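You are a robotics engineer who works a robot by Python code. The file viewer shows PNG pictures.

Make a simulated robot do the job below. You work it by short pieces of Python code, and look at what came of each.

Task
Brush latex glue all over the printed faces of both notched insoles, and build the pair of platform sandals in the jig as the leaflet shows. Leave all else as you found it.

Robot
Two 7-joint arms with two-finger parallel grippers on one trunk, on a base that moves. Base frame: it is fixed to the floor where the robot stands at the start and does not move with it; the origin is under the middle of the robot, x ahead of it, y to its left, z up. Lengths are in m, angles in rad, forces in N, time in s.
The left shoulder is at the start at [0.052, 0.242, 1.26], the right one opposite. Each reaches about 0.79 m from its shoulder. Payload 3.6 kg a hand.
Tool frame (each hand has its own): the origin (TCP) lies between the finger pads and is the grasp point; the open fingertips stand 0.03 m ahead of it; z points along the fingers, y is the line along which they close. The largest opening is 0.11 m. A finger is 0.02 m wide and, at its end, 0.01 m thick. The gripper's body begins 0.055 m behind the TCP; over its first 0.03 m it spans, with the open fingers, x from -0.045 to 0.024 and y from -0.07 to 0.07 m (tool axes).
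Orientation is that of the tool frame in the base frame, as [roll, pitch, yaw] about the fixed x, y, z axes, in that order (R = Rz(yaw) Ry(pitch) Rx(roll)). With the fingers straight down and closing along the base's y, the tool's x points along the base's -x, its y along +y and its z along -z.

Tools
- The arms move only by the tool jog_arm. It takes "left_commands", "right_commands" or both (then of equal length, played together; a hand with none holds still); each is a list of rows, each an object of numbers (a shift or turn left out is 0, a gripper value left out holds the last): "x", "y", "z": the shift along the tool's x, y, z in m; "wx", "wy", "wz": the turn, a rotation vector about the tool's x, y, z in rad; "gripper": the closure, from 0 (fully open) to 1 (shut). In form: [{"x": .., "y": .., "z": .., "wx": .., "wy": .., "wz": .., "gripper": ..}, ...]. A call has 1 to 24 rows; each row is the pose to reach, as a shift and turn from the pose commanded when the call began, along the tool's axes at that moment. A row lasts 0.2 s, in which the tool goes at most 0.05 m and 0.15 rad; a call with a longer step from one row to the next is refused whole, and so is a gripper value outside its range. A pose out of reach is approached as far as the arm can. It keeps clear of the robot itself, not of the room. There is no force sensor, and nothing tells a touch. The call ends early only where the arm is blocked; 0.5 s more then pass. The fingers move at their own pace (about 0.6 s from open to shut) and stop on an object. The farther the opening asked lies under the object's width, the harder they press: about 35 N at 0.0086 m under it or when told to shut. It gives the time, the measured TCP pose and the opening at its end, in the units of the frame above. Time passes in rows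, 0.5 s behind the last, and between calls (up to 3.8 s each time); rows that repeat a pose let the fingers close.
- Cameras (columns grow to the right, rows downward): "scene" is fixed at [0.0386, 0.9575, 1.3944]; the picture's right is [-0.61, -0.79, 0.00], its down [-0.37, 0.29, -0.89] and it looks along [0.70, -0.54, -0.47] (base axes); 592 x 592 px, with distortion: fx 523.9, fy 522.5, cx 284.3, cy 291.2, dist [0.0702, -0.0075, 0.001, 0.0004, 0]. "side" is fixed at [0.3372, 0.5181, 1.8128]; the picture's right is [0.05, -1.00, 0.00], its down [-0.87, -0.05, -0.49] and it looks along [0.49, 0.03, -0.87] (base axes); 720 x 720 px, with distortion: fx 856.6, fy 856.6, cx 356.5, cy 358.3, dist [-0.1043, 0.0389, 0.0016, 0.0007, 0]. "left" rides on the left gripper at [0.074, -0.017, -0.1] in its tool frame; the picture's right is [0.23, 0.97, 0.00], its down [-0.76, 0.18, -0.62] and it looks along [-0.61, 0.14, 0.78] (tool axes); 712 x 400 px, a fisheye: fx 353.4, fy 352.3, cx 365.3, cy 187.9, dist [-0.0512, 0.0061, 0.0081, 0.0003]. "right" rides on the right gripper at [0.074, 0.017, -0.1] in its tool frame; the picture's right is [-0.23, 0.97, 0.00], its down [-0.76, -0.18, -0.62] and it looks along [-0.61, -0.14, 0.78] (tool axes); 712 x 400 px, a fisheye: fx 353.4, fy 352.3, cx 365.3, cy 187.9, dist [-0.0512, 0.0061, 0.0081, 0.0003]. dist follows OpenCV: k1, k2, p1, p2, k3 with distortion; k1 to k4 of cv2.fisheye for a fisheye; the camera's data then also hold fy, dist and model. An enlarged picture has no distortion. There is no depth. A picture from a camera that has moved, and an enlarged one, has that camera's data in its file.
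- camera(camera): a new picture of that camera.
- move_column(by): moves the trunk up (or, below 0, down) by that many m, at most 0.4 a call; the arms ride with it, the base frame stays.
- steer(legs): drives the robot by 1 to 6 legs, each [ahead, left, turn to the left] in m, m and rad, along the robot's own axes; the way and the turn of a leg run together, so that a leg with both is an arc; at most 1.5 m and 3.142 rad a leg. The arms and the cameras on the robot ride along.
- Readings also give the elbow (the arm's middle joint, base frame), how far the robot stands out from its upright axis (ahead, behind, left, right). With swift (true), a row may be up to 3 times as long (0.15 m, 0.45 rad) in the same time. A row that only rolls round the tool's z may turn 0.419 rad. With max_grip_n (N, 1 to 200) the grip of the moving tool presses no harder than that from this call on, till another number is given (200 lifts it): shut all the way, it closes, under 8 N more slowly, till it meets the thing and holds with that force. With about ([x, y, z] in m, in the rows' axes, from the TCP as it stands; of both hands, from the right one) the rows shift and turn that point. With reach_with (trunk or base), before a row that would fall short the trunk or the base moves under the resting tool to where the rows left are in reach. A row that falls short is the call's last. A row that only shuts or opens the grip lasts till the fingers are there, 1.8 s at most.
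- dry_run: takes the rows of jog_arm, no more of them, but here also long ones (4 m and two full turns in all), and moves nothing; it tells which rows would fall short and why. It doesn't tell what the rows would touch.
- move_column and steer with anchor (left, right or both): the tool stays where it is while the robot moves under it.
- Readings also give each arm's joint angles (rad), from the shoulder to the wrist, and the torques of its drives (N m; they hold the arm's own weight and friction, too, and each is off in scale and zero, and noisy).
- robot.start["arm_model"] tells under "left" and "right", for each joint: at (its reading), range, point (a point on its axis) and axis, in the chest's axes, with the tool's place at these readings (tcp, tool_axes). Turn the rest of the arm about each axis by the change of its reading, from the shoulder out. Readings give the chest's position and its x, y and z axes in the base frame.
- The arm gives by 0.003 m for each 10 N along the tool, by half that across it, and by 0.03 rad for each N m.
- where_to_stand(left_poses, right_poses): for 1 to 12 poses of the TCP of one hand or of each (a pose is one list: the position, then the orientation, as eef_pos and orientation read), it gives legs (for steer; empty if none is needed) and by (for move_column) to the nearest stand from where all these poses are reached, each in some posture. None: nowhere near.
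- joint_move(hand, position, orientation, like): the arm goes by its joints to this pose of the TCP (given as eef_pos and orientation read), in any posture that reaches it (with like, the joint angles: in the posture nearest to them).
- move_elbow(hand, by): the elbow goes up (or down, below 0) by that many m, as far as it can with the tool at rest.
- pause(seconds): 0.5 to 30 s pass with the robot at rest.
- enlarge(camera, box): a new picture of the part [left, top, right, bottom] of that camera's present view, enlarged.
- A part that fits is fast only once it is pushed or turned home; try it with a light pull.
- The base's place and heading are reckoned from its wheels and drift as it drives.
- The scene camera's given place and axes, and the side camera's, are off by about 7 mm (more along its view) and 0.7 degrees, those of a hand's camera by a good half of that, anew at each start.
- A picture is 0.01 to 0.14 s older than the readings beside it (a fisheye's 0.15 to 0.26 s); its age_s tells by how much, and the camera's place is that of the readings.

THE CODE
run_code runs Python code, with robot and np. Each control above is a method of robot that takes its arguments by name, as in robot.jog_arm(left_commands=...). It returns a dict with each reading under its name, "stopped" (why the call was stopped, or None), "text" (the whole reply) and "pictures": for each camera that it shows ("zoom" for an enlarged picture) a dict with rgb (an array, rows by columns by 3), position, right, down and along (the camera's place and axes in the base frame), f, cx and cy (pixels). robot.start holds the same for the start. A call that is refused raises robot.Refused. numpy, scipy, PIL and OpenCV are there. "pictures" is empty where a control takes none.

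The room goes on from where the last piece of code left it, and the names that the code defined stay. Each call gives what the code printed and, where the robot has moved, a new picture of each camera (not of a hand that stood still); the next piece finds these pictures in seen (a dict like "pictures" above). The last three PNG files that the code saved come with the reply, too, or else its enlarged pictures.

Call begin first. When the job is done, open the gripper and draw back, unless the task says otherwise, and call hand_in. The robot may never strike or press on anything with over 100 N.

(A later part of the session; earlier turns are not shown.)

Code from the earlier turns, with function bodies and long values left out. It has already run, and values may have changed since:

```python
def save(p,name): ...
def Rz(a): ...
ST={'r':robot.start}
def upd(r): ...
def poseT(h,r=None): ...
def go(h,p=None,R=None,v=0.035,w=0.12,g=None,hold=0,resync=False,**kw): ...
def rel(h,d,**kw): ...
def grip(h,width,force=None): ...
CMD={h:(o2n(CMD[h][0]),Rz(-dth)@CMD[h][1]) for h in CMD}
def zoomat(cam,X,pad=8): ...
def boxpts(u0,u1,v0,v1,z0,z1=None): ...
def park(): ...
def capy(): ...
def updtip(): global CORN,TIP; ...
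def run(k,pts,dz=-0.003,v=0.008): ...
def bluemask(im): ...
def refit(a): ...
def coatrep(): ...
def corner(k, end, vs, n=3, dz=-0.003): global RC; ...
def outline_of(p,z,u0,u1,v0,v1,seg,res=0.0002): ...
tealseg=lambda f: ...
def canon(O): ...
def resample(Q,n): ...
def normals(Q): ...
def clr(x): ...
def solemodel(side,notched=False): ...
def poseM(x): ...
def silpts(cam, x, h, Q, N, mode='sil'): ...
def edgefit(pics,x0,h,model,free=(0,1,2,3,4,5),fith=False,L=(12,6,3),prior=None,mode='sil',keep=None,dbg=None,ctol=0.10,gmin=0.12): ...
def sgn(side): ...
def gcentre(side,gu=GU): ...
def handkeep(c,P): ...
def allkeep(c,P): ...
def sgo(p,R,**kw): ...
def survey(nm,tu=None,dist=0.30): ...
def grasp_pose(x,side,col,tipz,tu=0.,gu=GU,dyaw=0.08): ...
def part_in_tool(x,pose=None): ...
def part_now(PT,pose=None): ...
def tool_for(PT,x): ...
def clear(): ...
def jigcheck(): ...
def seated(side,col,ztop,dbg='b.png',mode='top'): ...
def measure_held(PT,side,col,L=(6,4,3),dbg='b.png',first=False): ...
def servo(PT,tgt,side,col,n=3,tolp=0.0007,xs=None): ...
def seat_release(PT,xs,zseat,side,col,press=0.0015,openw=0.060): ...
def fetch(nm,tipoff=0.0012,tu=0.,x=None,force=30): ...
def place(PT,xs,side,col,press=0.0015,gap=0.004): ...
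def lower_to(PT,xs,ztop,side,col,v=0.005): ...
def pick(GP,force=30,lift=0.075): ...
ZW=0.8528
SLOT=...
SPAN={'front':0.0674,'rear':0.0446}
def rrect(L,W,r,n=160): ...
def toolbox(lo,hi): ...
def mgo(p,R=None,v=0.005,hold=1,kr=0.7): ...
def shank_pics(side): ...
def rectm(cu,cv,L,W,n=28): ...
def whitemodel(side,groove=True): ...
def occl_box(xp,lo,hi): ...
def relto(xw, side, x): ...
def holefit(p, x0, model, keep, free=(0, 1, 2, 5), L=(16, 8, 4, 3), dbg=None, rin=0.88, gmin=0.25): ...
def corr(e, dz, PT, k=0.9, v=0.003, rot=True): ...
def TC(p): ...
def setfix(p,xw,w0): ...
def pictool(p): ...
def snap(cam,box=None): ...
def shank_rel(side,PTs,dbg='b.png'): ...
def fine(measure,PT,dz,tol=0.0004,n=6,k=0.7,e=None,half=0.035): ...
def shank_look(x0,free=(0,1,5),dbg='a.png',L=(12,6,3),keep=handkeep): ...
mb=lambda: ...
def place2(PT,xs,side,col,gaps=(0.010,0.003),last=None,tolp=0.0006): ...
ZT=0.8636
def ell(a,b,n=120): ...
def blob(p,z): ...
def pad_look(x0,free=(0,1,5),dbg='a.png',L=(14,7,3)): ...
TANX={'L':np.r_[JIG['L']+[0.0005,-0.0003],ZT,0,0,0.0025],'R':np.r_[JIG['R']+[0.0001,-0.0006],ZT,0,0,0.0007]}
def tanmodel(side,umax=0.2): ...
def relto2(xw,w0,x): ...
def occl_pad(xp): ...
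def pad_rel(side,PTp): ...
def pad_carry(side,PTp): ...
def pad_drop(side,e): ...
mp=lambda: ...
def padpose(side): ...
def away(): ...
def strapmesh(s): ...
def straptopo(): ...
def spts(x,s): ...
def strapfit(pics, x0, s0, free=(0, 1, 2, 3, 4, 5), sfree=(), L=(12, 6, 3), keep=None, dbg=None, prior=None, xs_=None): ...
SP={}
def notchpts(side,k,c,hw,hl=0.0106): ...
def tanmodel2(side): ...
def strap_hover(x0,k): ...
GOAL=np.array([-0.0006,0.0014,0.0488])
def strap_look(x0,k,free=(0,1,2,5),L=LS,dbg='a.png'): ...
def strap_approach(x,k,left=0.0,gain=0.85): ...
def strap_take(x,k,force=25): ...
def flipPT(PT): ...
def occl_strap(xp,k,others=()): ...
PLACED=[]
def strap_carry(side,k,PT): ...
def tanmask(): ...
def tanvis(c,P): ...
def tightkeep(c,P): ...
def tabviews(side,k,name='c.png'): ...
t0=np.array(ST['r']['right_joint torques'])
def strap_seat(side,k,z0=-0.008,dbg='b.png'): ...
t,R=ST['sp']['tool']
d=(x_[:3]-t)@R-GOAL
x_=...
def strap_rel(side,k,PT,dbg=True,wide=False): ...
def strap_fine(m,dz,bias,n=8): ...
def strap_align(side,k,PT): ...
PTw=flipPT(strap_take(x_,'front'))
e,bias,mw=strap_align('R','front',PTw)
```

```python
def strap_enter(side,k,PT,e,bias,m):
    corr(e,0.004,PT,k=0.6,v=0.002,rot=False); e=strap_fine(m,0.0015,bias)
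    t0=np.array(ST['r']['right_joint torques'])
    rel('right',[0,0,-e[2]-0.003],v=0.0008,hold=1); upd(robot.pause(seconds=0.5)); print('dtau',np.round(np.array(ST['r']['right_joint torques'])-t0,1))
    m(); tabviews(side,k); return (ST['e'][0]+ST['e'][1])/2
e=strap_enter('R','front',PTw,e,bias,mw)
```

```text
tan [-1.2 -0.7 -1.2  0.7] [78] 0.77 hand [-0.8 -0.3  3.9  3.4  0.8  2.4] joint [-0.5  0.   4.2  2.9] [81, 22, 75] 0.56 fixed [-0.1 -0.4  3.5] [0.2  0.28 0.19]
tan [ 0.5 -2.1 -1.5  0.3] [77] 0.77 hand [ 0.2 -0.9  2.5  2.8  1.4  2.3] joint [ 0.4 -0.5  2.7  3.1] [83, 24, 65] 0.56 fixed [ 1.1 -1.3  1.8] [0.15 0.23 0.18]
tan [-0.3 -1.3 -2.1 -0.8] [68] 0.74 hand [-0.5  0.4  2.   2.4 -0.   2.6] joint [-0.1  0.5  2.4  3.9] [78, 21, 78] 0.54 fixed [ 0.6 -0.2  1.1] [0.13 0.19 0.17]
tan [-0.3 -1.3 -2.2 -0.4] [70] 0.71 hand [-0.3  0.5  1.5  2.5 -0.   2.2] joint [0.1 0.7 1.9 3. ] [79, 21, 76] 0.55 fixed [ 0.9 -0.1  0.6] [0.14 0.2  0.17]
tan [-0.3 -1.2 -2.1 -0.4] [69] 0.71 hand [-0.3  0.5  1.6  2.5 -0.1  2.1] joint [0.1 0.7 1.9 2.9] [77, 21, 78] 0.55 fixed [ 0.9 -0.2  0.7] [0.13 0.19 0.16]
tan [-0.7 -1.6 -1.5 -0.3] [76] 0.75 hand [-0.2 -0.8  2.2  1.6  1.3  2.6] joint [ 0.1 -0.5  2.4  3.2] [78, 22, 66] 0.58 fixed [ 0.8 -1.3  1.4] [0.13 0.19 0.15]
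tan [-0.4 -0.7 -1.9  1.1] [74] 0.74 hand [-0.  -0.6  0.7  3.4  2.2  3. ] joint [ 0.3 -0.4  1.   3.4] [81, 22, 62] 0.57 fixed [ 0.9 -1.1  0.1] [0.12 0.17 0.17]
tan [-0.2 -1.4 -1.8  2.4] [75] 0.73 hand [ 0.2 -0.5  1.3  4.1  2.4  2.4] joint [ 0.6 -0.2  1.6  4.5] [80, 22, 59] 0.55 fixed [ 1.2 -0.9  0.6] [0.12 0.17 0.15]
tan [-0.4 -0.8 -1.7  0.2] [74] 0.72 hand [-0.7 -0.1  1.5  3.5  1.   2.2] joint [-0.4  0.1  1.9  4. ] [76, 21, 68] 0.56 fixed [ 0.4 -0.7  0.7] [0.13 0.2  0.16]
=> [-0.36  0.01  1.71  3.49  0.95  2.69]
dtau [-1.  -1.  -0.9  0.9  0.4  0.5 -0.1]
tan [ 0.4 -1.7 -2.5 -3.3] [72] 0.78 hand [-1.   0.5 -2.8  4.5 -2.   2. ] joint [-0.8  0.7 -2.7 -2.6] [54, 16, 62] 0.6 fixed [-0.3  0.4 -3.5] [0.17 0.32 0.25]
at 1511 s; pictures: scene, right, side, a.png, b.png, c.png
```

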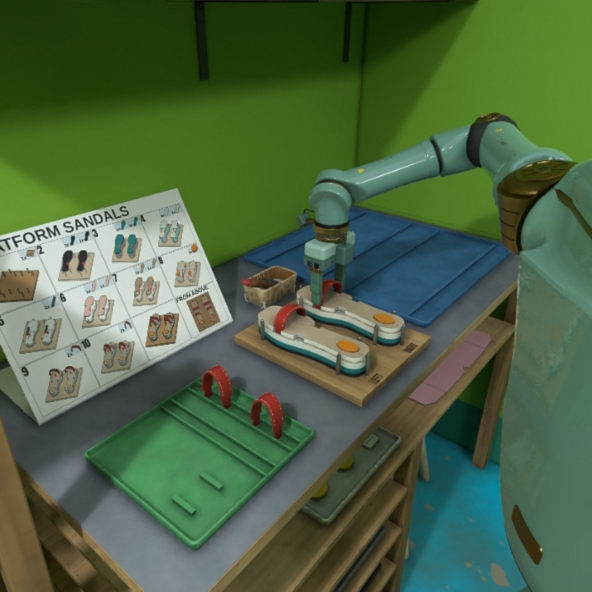

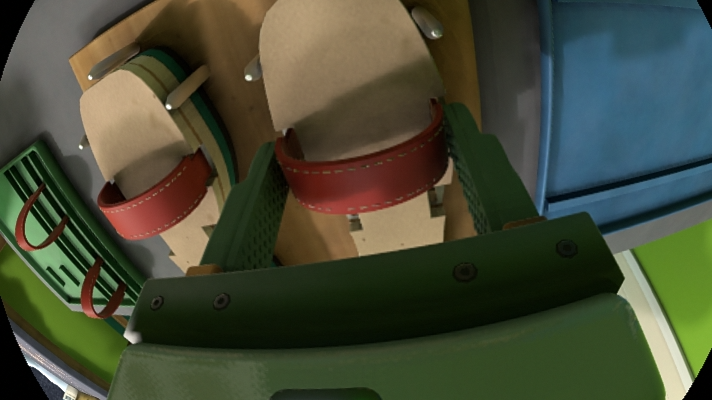

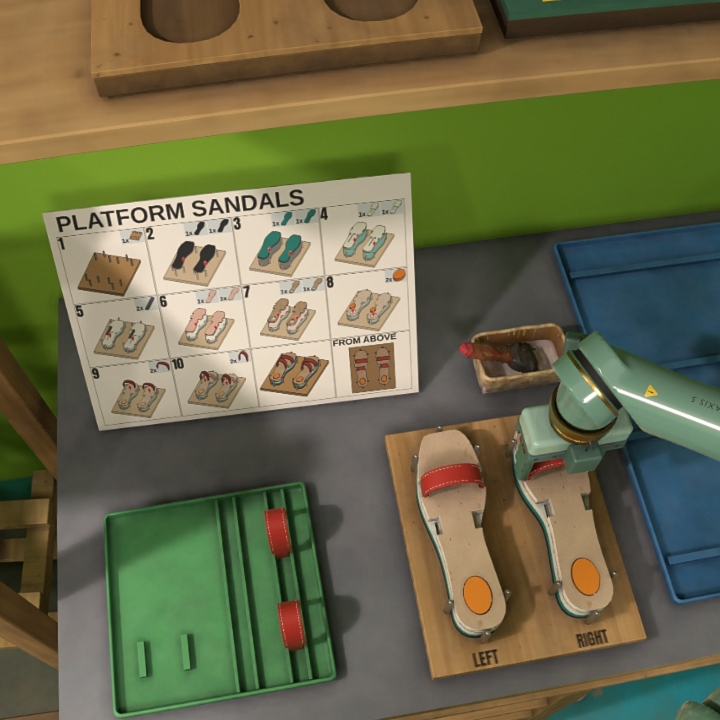

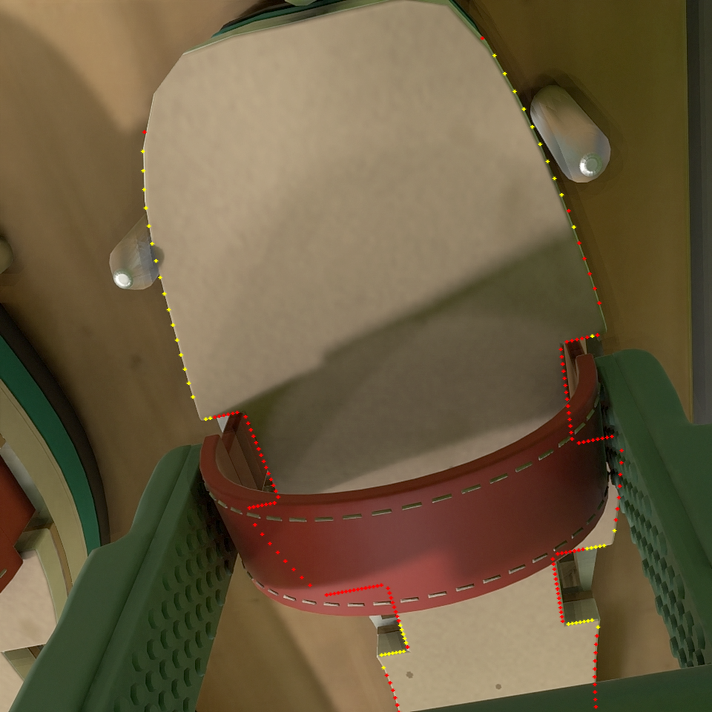

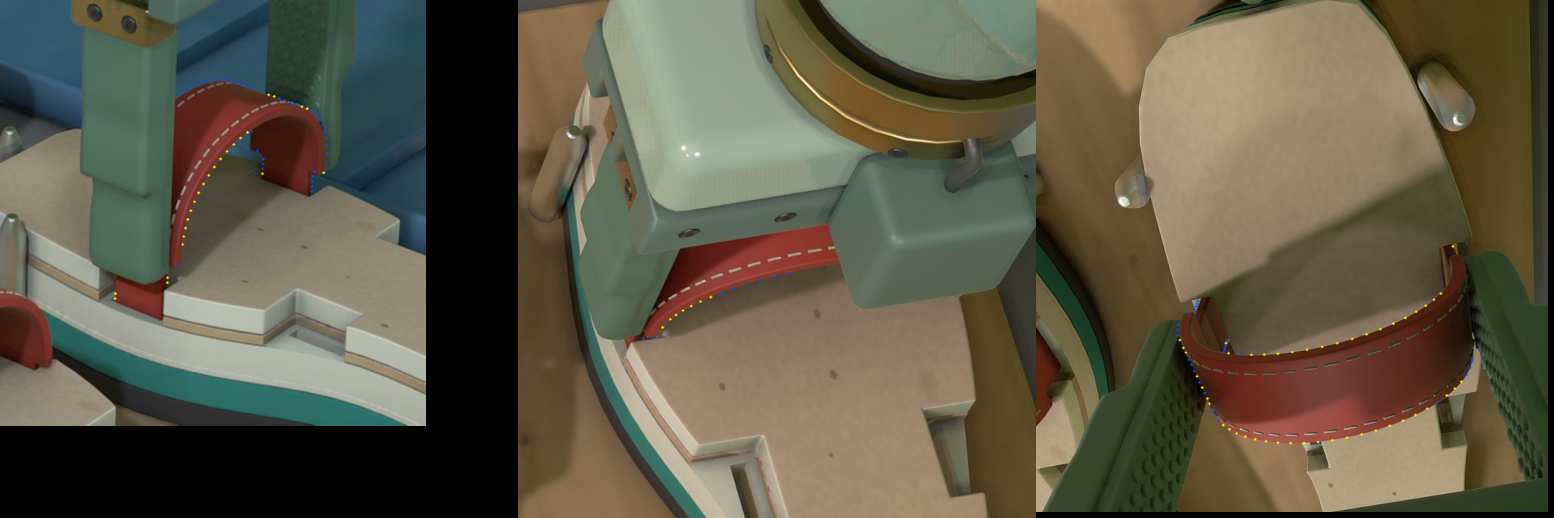

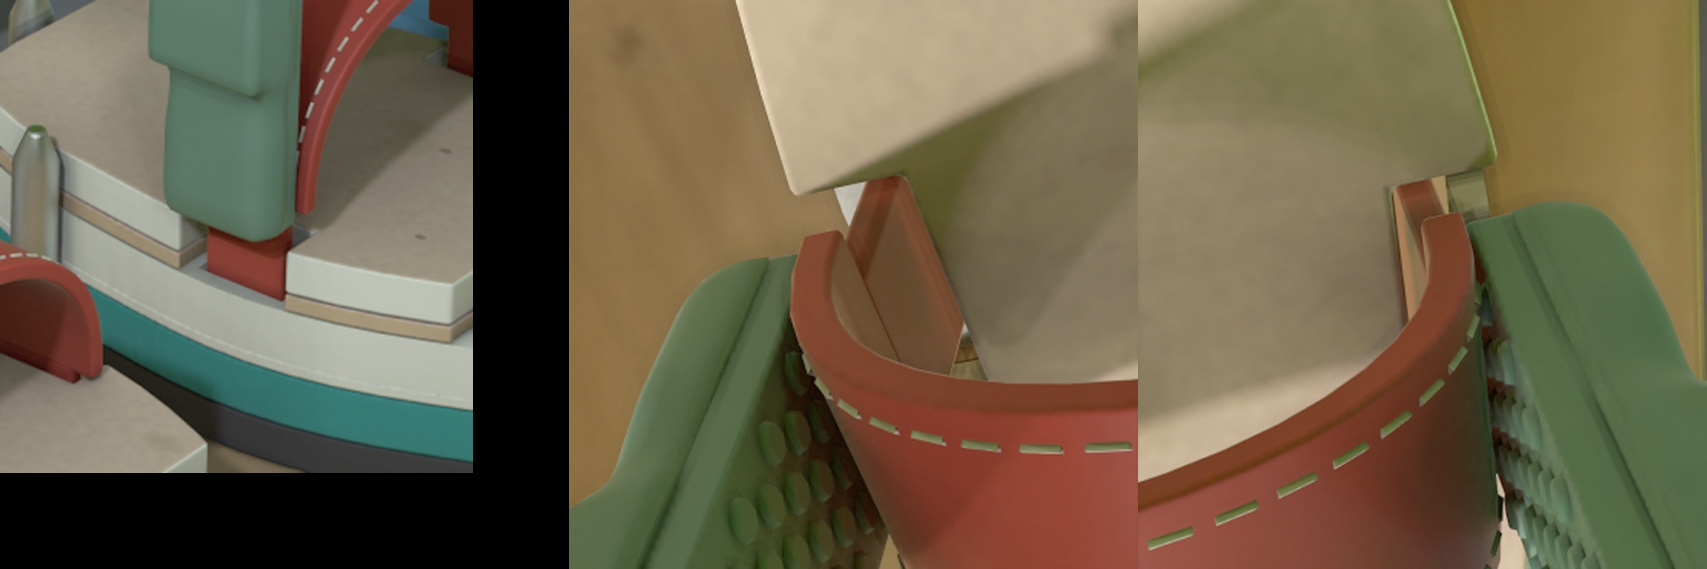

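```python
rel('right',[0,0,-0.0035],v=0.0008,hold=1)
grip('right',SPAN['front']+0.010)
upd(robot.pause(seconds=0.6))
rel('right',[0,0,0.02],v=0.005)
rel('right',[0,0,0.05],v=0.02)
away()
print(strap_seat('R','front'))
```

```text
seat R front [-0.5  0.3 -8.9  1.3  6.7  7.5] [73, 75] 0.78 [0.13 0.12 0.12 3.85 2.79 2.02]
[-0.0005  0.0003 -0.0089  0.0013  0.0067  0.0075]
at 1517 s; pictures: scene, right, side, b.png
```

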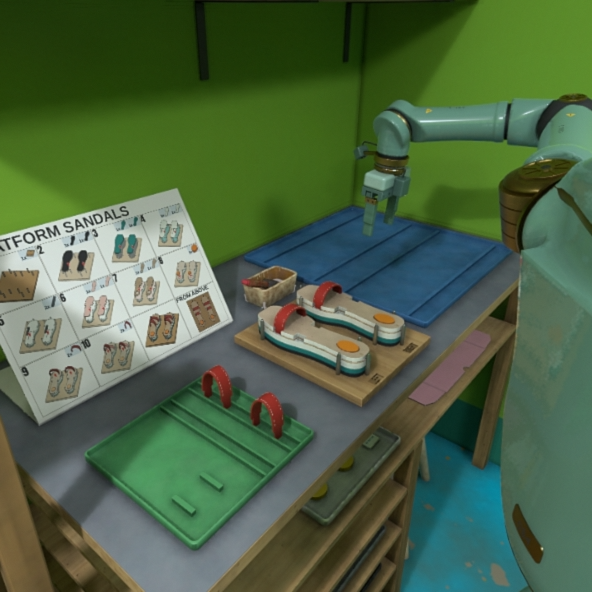

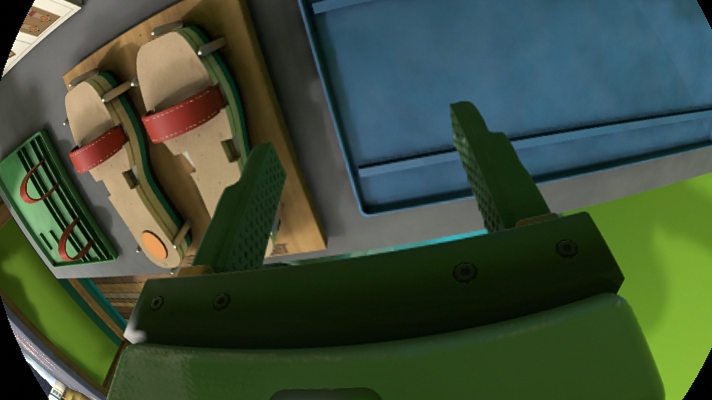

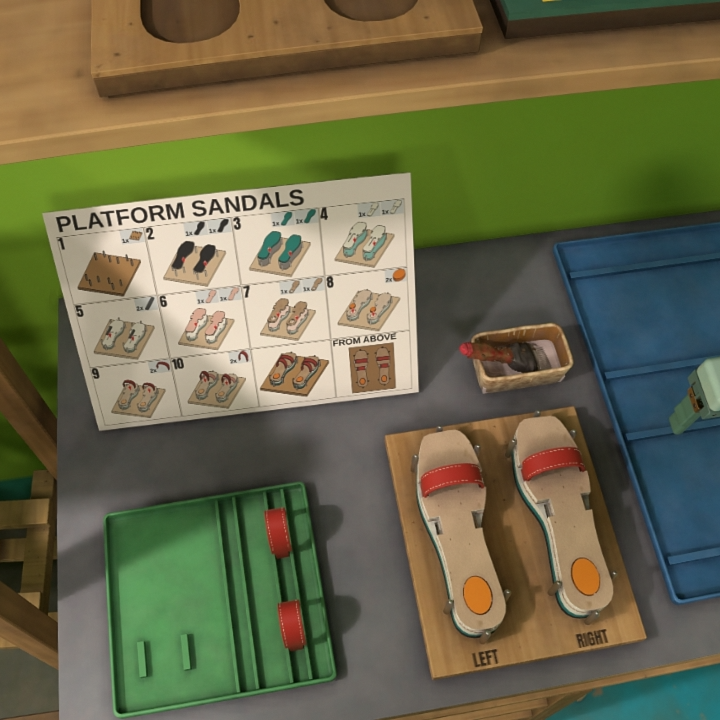

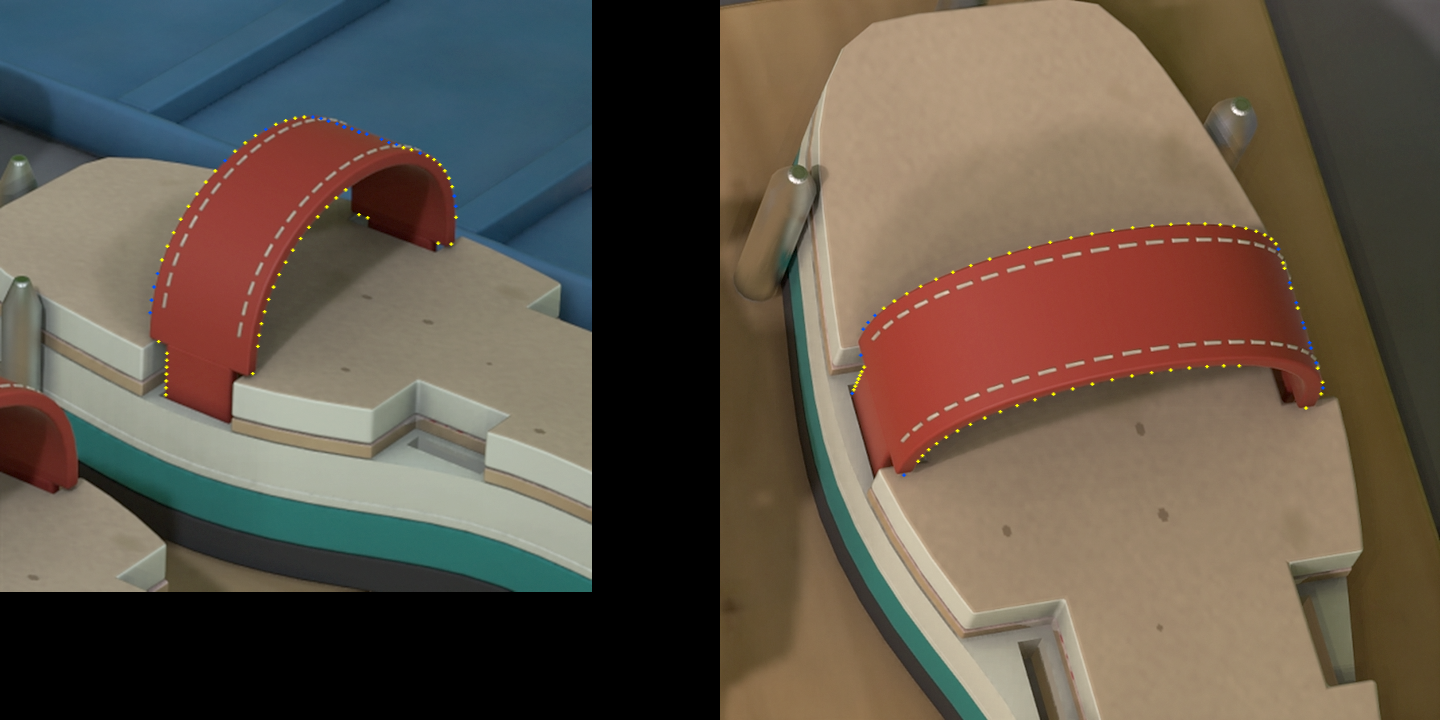

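```python
PLACED.append((np.r_[SLOT['R','front'],ZW-0.009,0,0,0],'front'))
import inspect
print(SP,GOAL)
x_=strap_hover(np.array([0.655,0.490,0.8055,0,0,-1.5565]),'rear')
print(x_)
```

```text
{'front': array([0.0337, 0.0252, 0.0026, 0.0236, 0.0148, 0.0204, 0.0029, 0.0042]), 'rear': array([0.0223, 0.0397, 0.0025, 0.0236, 0.0148, 0.0205, 0.0028, 0.0078])} [-0.0006  0.0014  0.0488]
[-1.  -2.1 -2.3  0.  -0.4 -0.9]
strap [ 0.6562  0.4881  0.8049  0.      0.     -1.5564] in tool [-0.3  2.  70.1] [69] 0.67 0.77
[ 0.6562  0.4881  0.8049  0.      0.     -1.5564]
at 1524 s; pictures: scene, right, side, a.png
```

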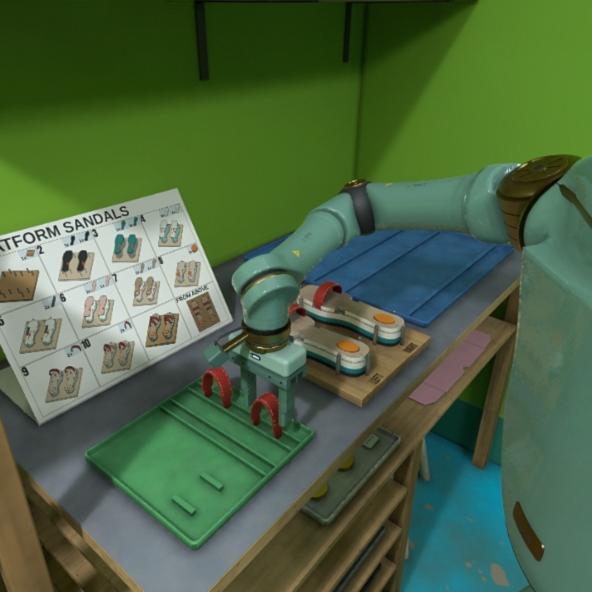

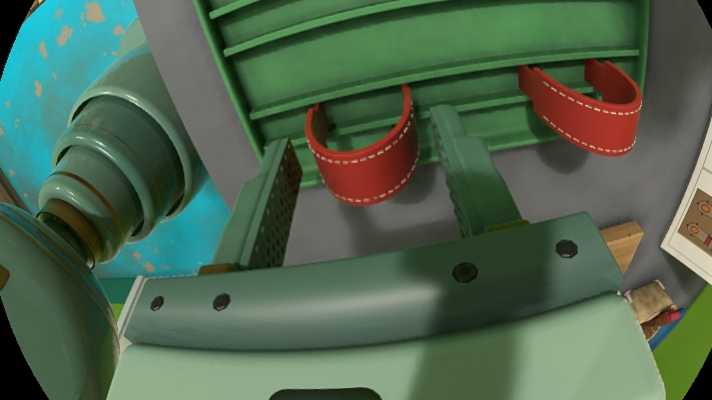

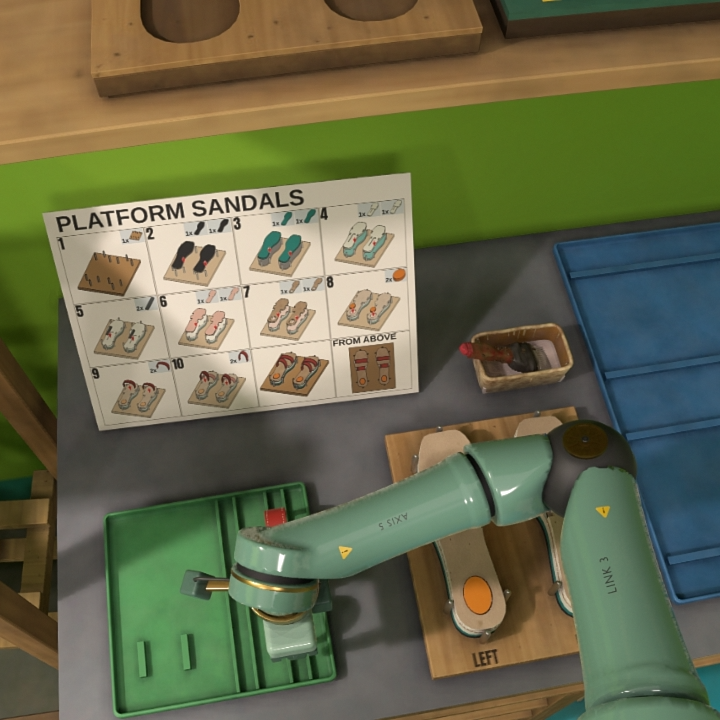

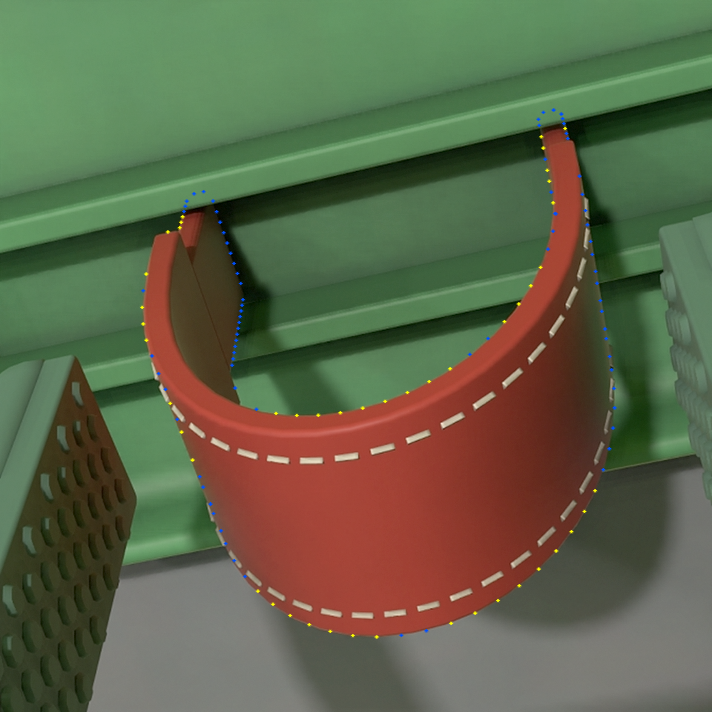

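```python
x_=strap_approach(x_,'rear',0.008); x_=strap_approach(x_,'rear')
```

```text
strap [ 0.6559  0.489   0.8047  0.      0.     -1.558 ] in tool [-1.1  2.5 57.6] [73] 0.55 0.89
strap [ 0.6554  0.4884  0.8042  0.      0.     -1.56  ] in tool [-0.4  0.8 47.8] [56] 0.71 0.62
at 1527 s; pictures: scene, right, side, a.png
```

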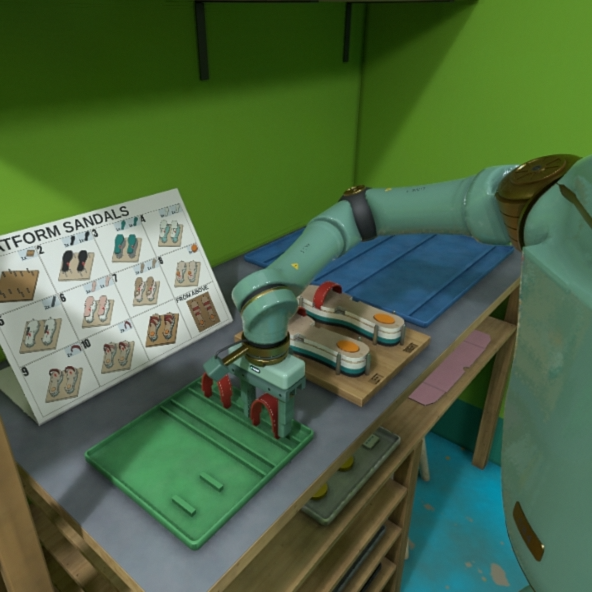

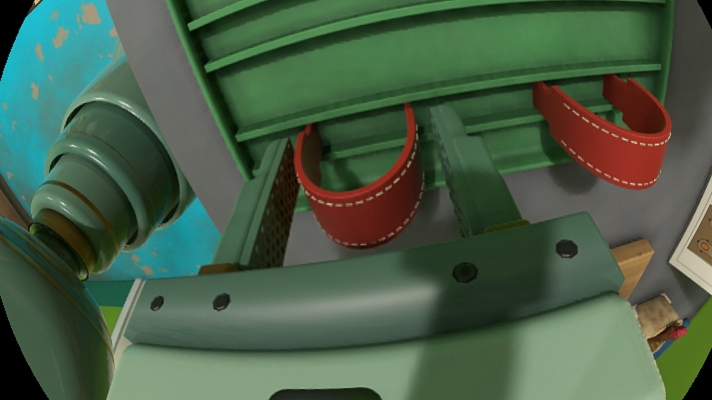

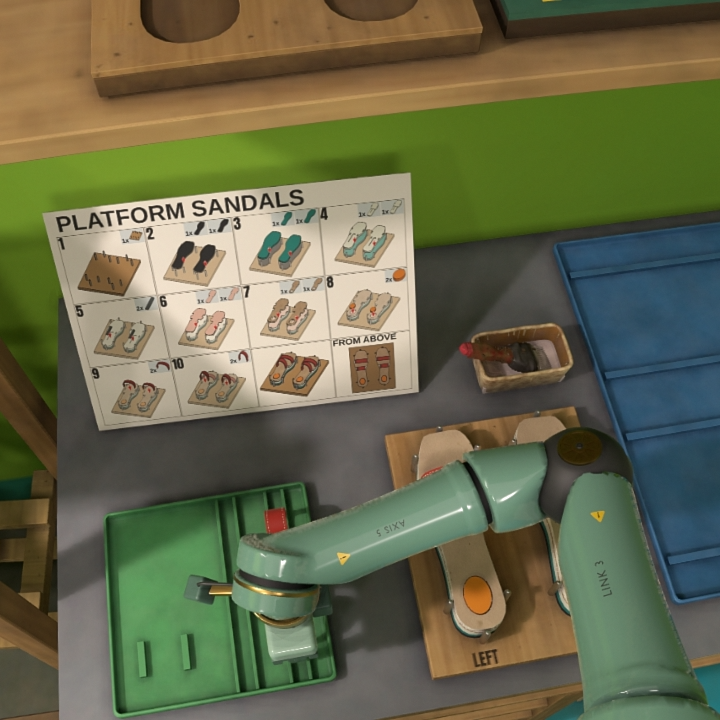

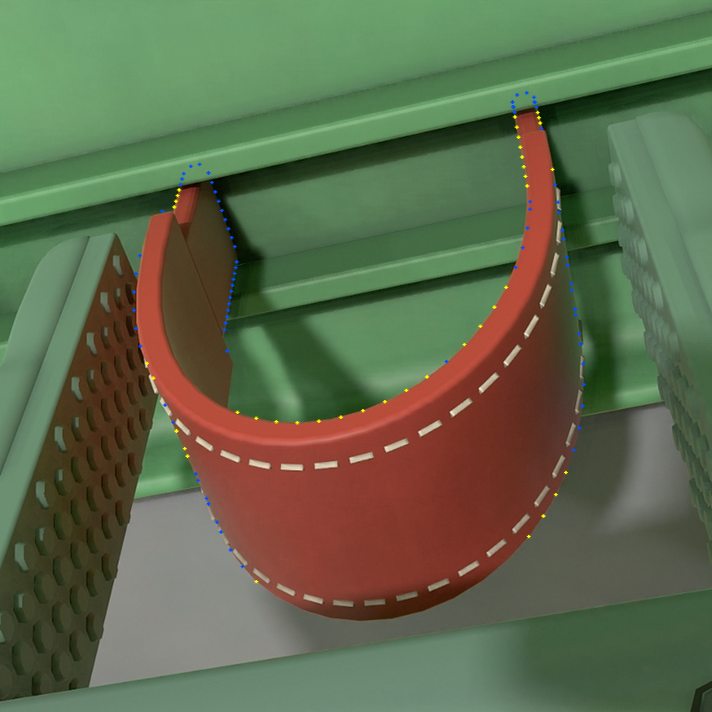

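```python
rel('right',[0,0,0.0012],v=0.002,hold=1); x_=strap_look(x_,'rear')
PTn=flipPT(strap_take(x_,'rear')); print(PTn)
```

```text
strap [ 0.6563  0.4888  0.8049  0.      0.     -1.5564] in tool [-0.7  0.5 48.4] [57] 0.61 0.76
w 0.0476
strap [ 0.6552  0.4894  0.8373 -0.0021  0.     -1.562 ] in tool [ 0.5  1.2 48.5] [69] 0.72 0.46
strap [ 0.6552  0.4896  0.8367 -0.0054  0.0074 -1.5557] in tool [ 0.6  1.2 48.9] [70] 0.79 0.35
w 0.0476
(array([0.0006, 0.0012, 0.0489]), array([[ 1.    ,  0.0019, -0.0067],
       [ 0.002 , -1.    ,  0.0044],
       [-0.0067, -0.0044, -1.    ]]))
at 1533 s; pictures: scene, right, side, a.png, b.png
```

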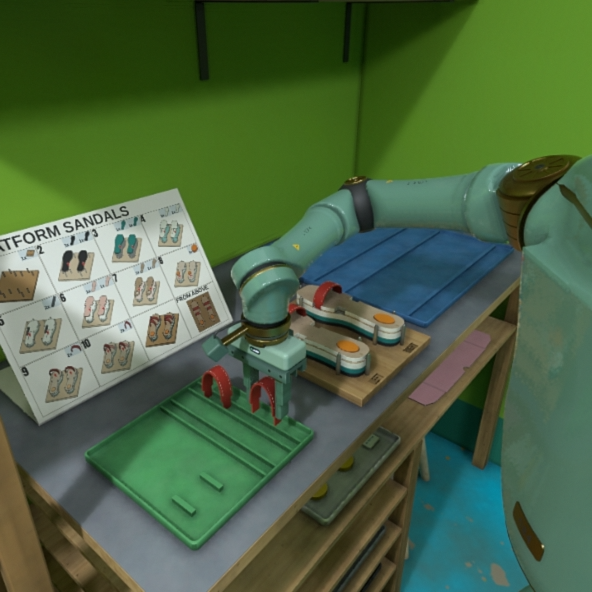

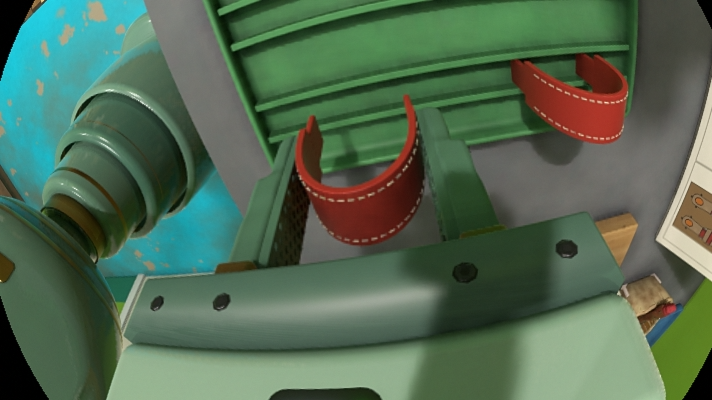

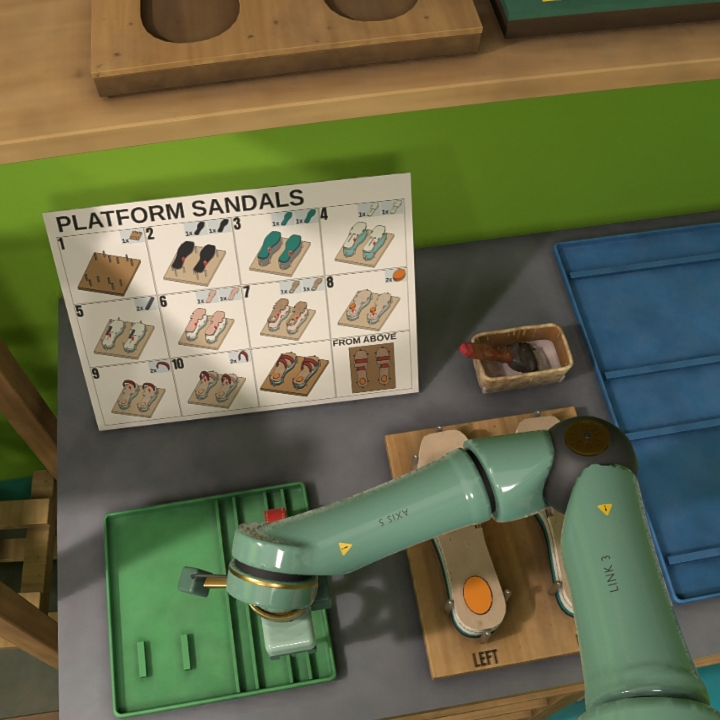

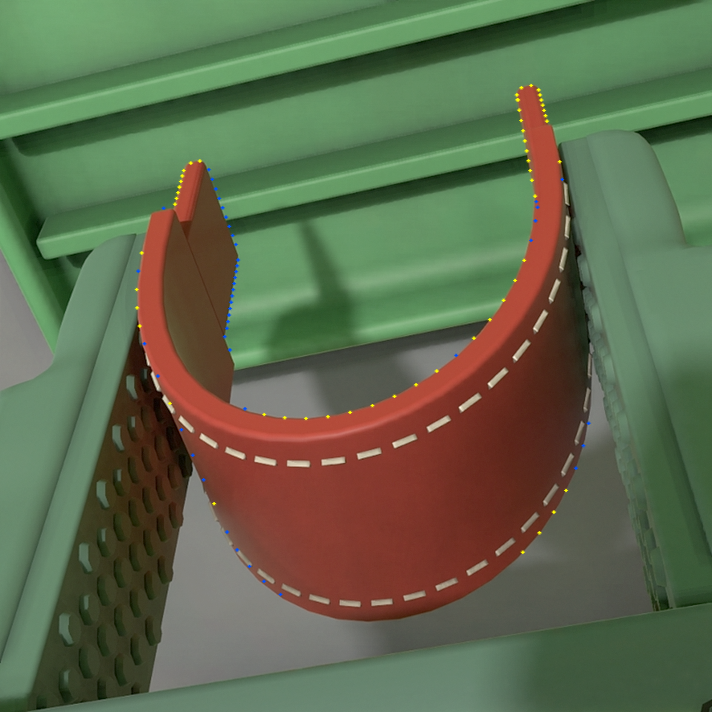

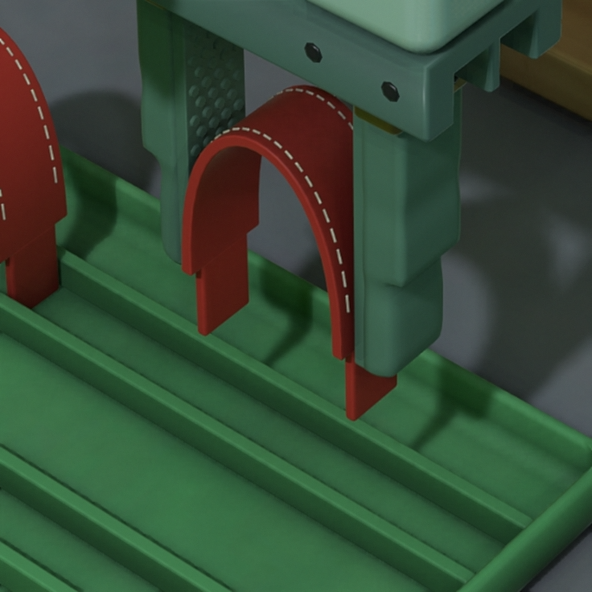

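```python
strap_carry('R','rear',PTn); e=strap_rel('R','rear',PTn,wide=True)
```

```text
[-1.4 -2.  -4.  -1.2 -3.7  1.3]
mgo err [-0.4  1.8 -0.5 -1.2 -3.7  1.3]
tan [-0.1 -0.2  0.6 -3.1] [75] 0.88 hand [ 1.2  3.  18.8  3.7 -4.6  5.6] joint [ 1.8  3.  19.2 -2.2] [83, 12, 64] 0.6 fixed [ 1.9  3.1 19.1] [0.18 0.3  0.21]
at 1541 s; pictures: scene, right, side, a.png, b.png
```

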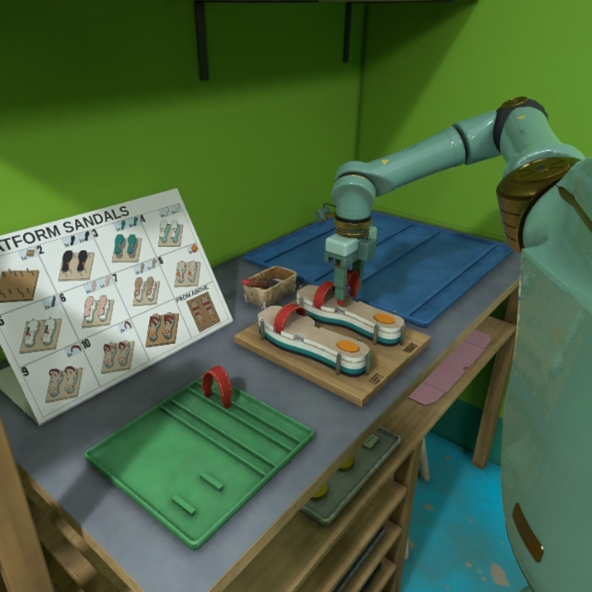

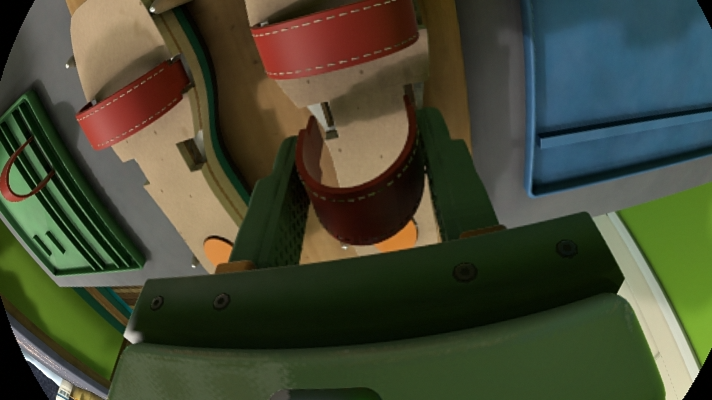

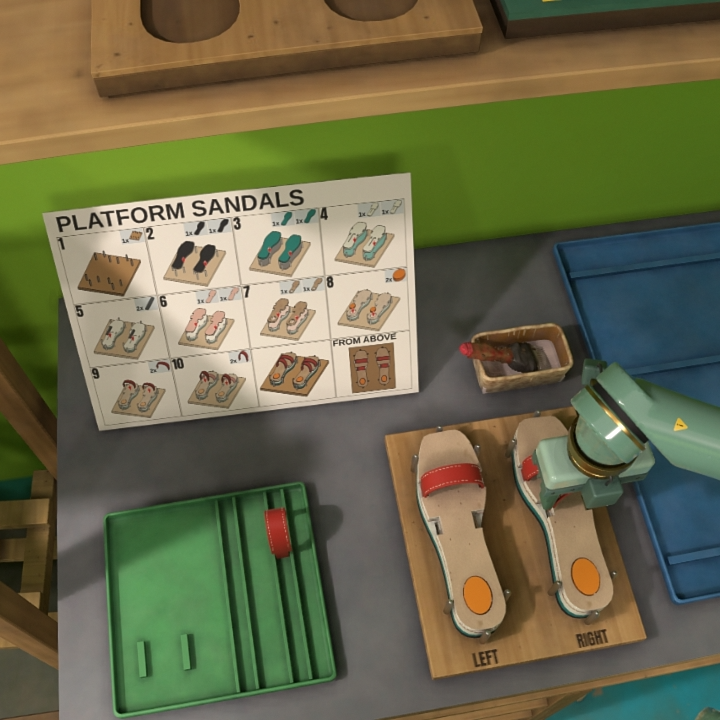

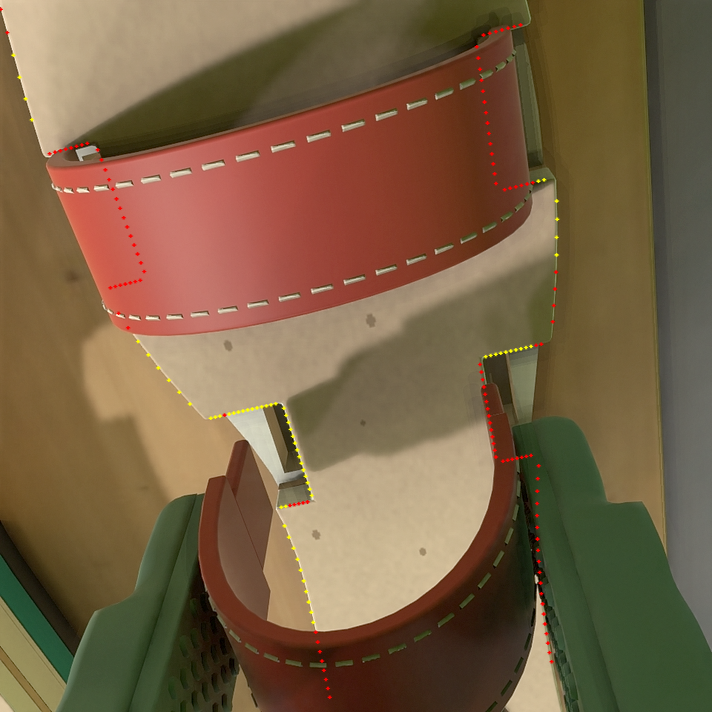

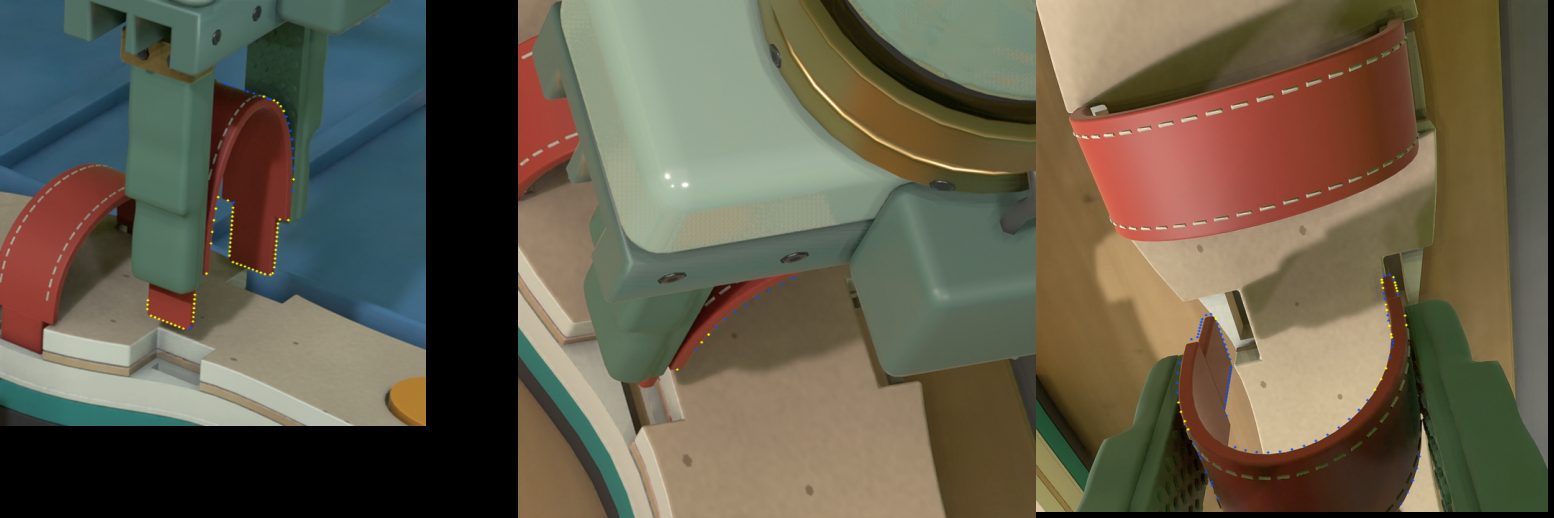

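```python
e,bias,mn=strap_align('R','rear',PTn)
```

```text
tan [-0.1 -0.2  0.7 -3. ] [75] 0.85 hand [ 1.2  3.  18.7  3.7 -4.6  5.5] joint [ 1.9  3.  19.2 -2.4] [82, 11, 66] 0.62 fixed [ 1.9  3.1 19.1] [0.17 0.28 0.2 ]
tan [-0.9 -1.6 -2.1 -2.1] [83] 0.72 hand [-0.3 -0.  13.8  9.4  1.5  6. ] joint [ 0.1  0.1 14.3  0.4] [80, 14, 63] 0.63 fixed [ 0.5 -0.3 14. ] [0.17 0.27 0.2 ]
bias [ 0.66 -0.06  0.41  0.    0.   -6.75]
at 1543 s; pictures: scene, right, side, a.png, b.png
```

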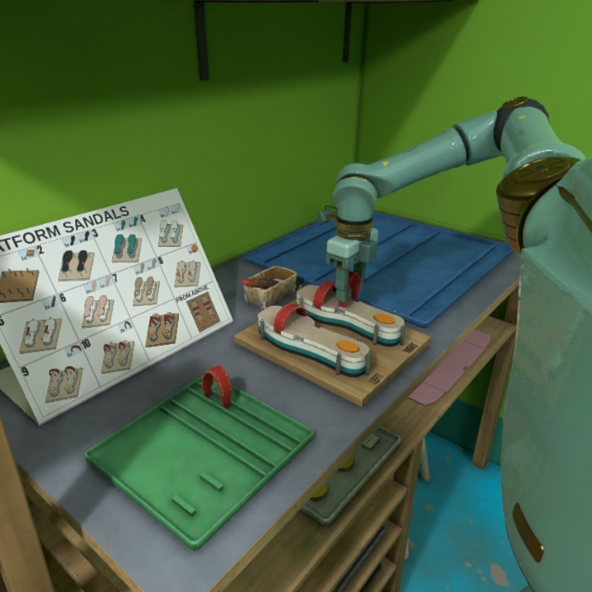

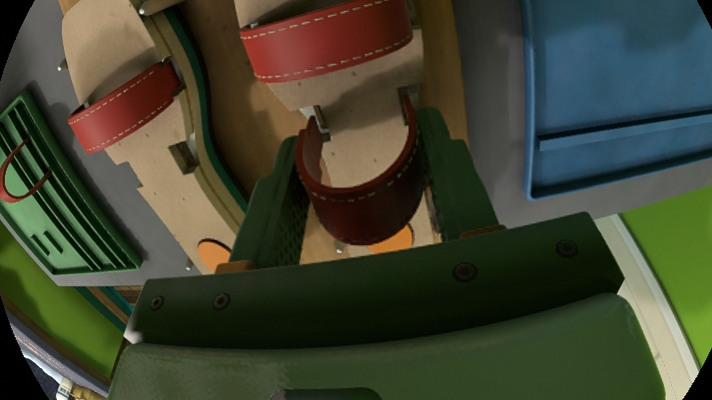

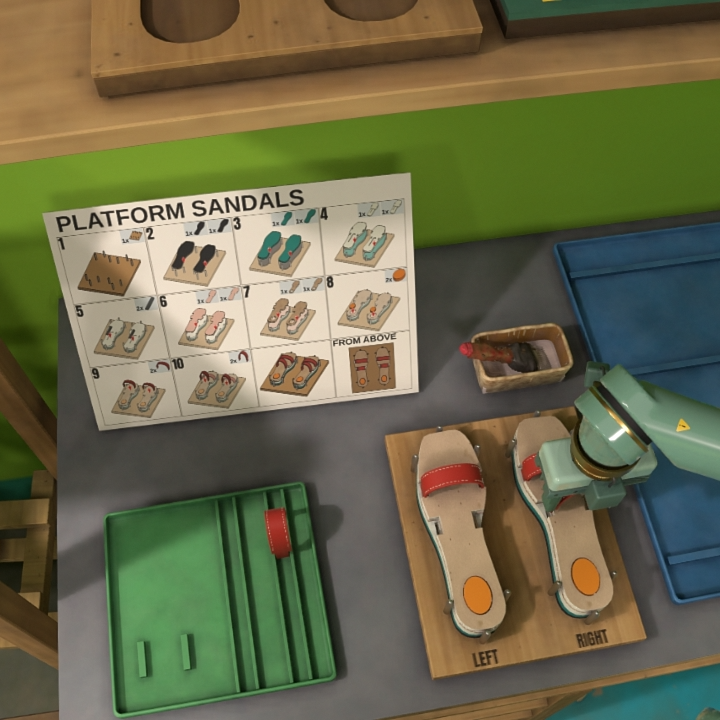

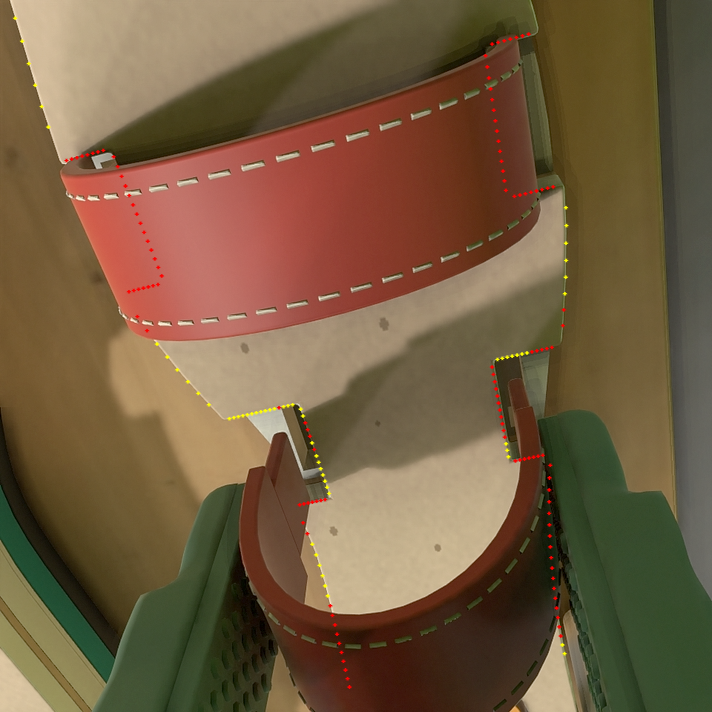

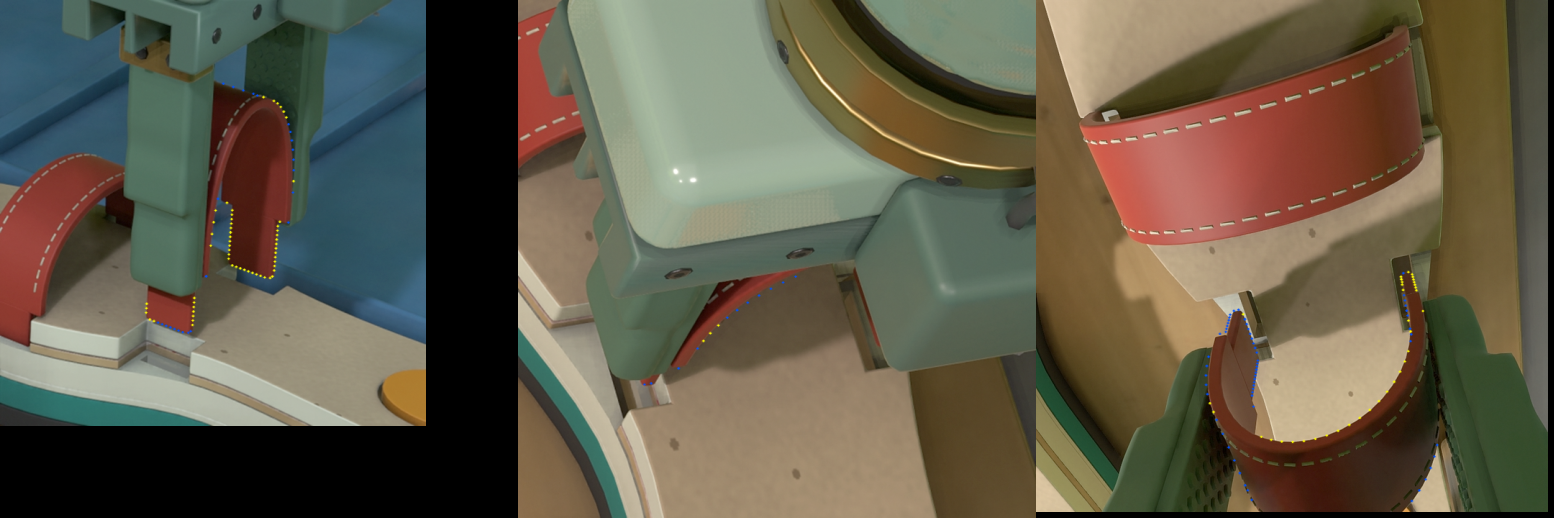

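```python
e=strap_enter('R','rear',PTn,e,bias,mn); print((e*1000).round(1))
```

```text
tan [-1.  -2.1 -1.1 -1.9] [58] 0.84 hand [-0.3  0.1  3.6  8.7  3.5  5.8] joint [0.1 0.1 4.  1.7] [65, 14, 61] 0.64 fixed [0.2 0.1 3.5] [0.17 0.26 0.23]
tan [-1.5 -0.7 -1.4 -0.1] [52] 0.94 hand [0.1 0.4 1.5 9.  3.1 5.2] joint [0.4 0.5 1.8 0.9] [62, 14, 53] 0.63 fixed [ 0.9 -0.1  1.3] [0.16 0.26 0.2 ]
tan [-1.5 -0.7 -1.5  0.2] [52] 0.94 hand [0.1 0.3 1.6 9.  3.  4.8] joint [0.4 0.5 1.8 1.1] [61, 14, 54] 0.61 fixed [ 0.9 -0.1  1.3] [0.17 0.27 0.21]
tan [-1.5 -0.7 -1.5 -0.3] [52] 0.88 hand [0.1 0.4 1.5 9.  3.  5.3] joint [0.4 0.5 1.8 1. ] [62, 14, 54] 0.63 fixed [ 0.9 -0.1  1.3] [0.16 0.25 0.2 ]
tan [ 1.  -1.4 -1.2 -3. ] [56] 0.86 hand [-1.1  0.6  2.   9.9  2.5  5.7] joint [-0.7  0.7  2.4 -0.1] [63, 12, 63] 0.58 fixed [-0.3  0.2  1.9] [0.16 0.25 0.21]
tan [-0.5 -2.2 -1.1 -2.9] [57] 0.81 hand [-0.3 -0.   1.5  8.6  2.3  6.5] joint [0.1 0.1 2.  1. ] [65, 13, 58] 0.6 fixed [ 0.5 -0.4  1.6] [0.17 0.26 0.2 ]
=> [ 0.24 -0.    1.97  8.57  2.34  0.37]
dtau [-0.1 -0.8 -0.   0.  -0.   0.1  0. ]
tan [-0.8 -1.6 -1.2 -2.2] [52] 0.88 hand [-1.  -0.5 -3.4  3.4  6.7  4.6] joint [-0.5 -0.4 -2.8  1.5] [39, 11, 39] 0.63 fixed [ 0.4 -1.5 -3.7] [0.24 0.37 0.27]
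[-0.8 -0.4 -3.1  3.4  6.7  3.1]
at 1553 s; pictures: scene, right, side, a.png, b.png, c.png
```

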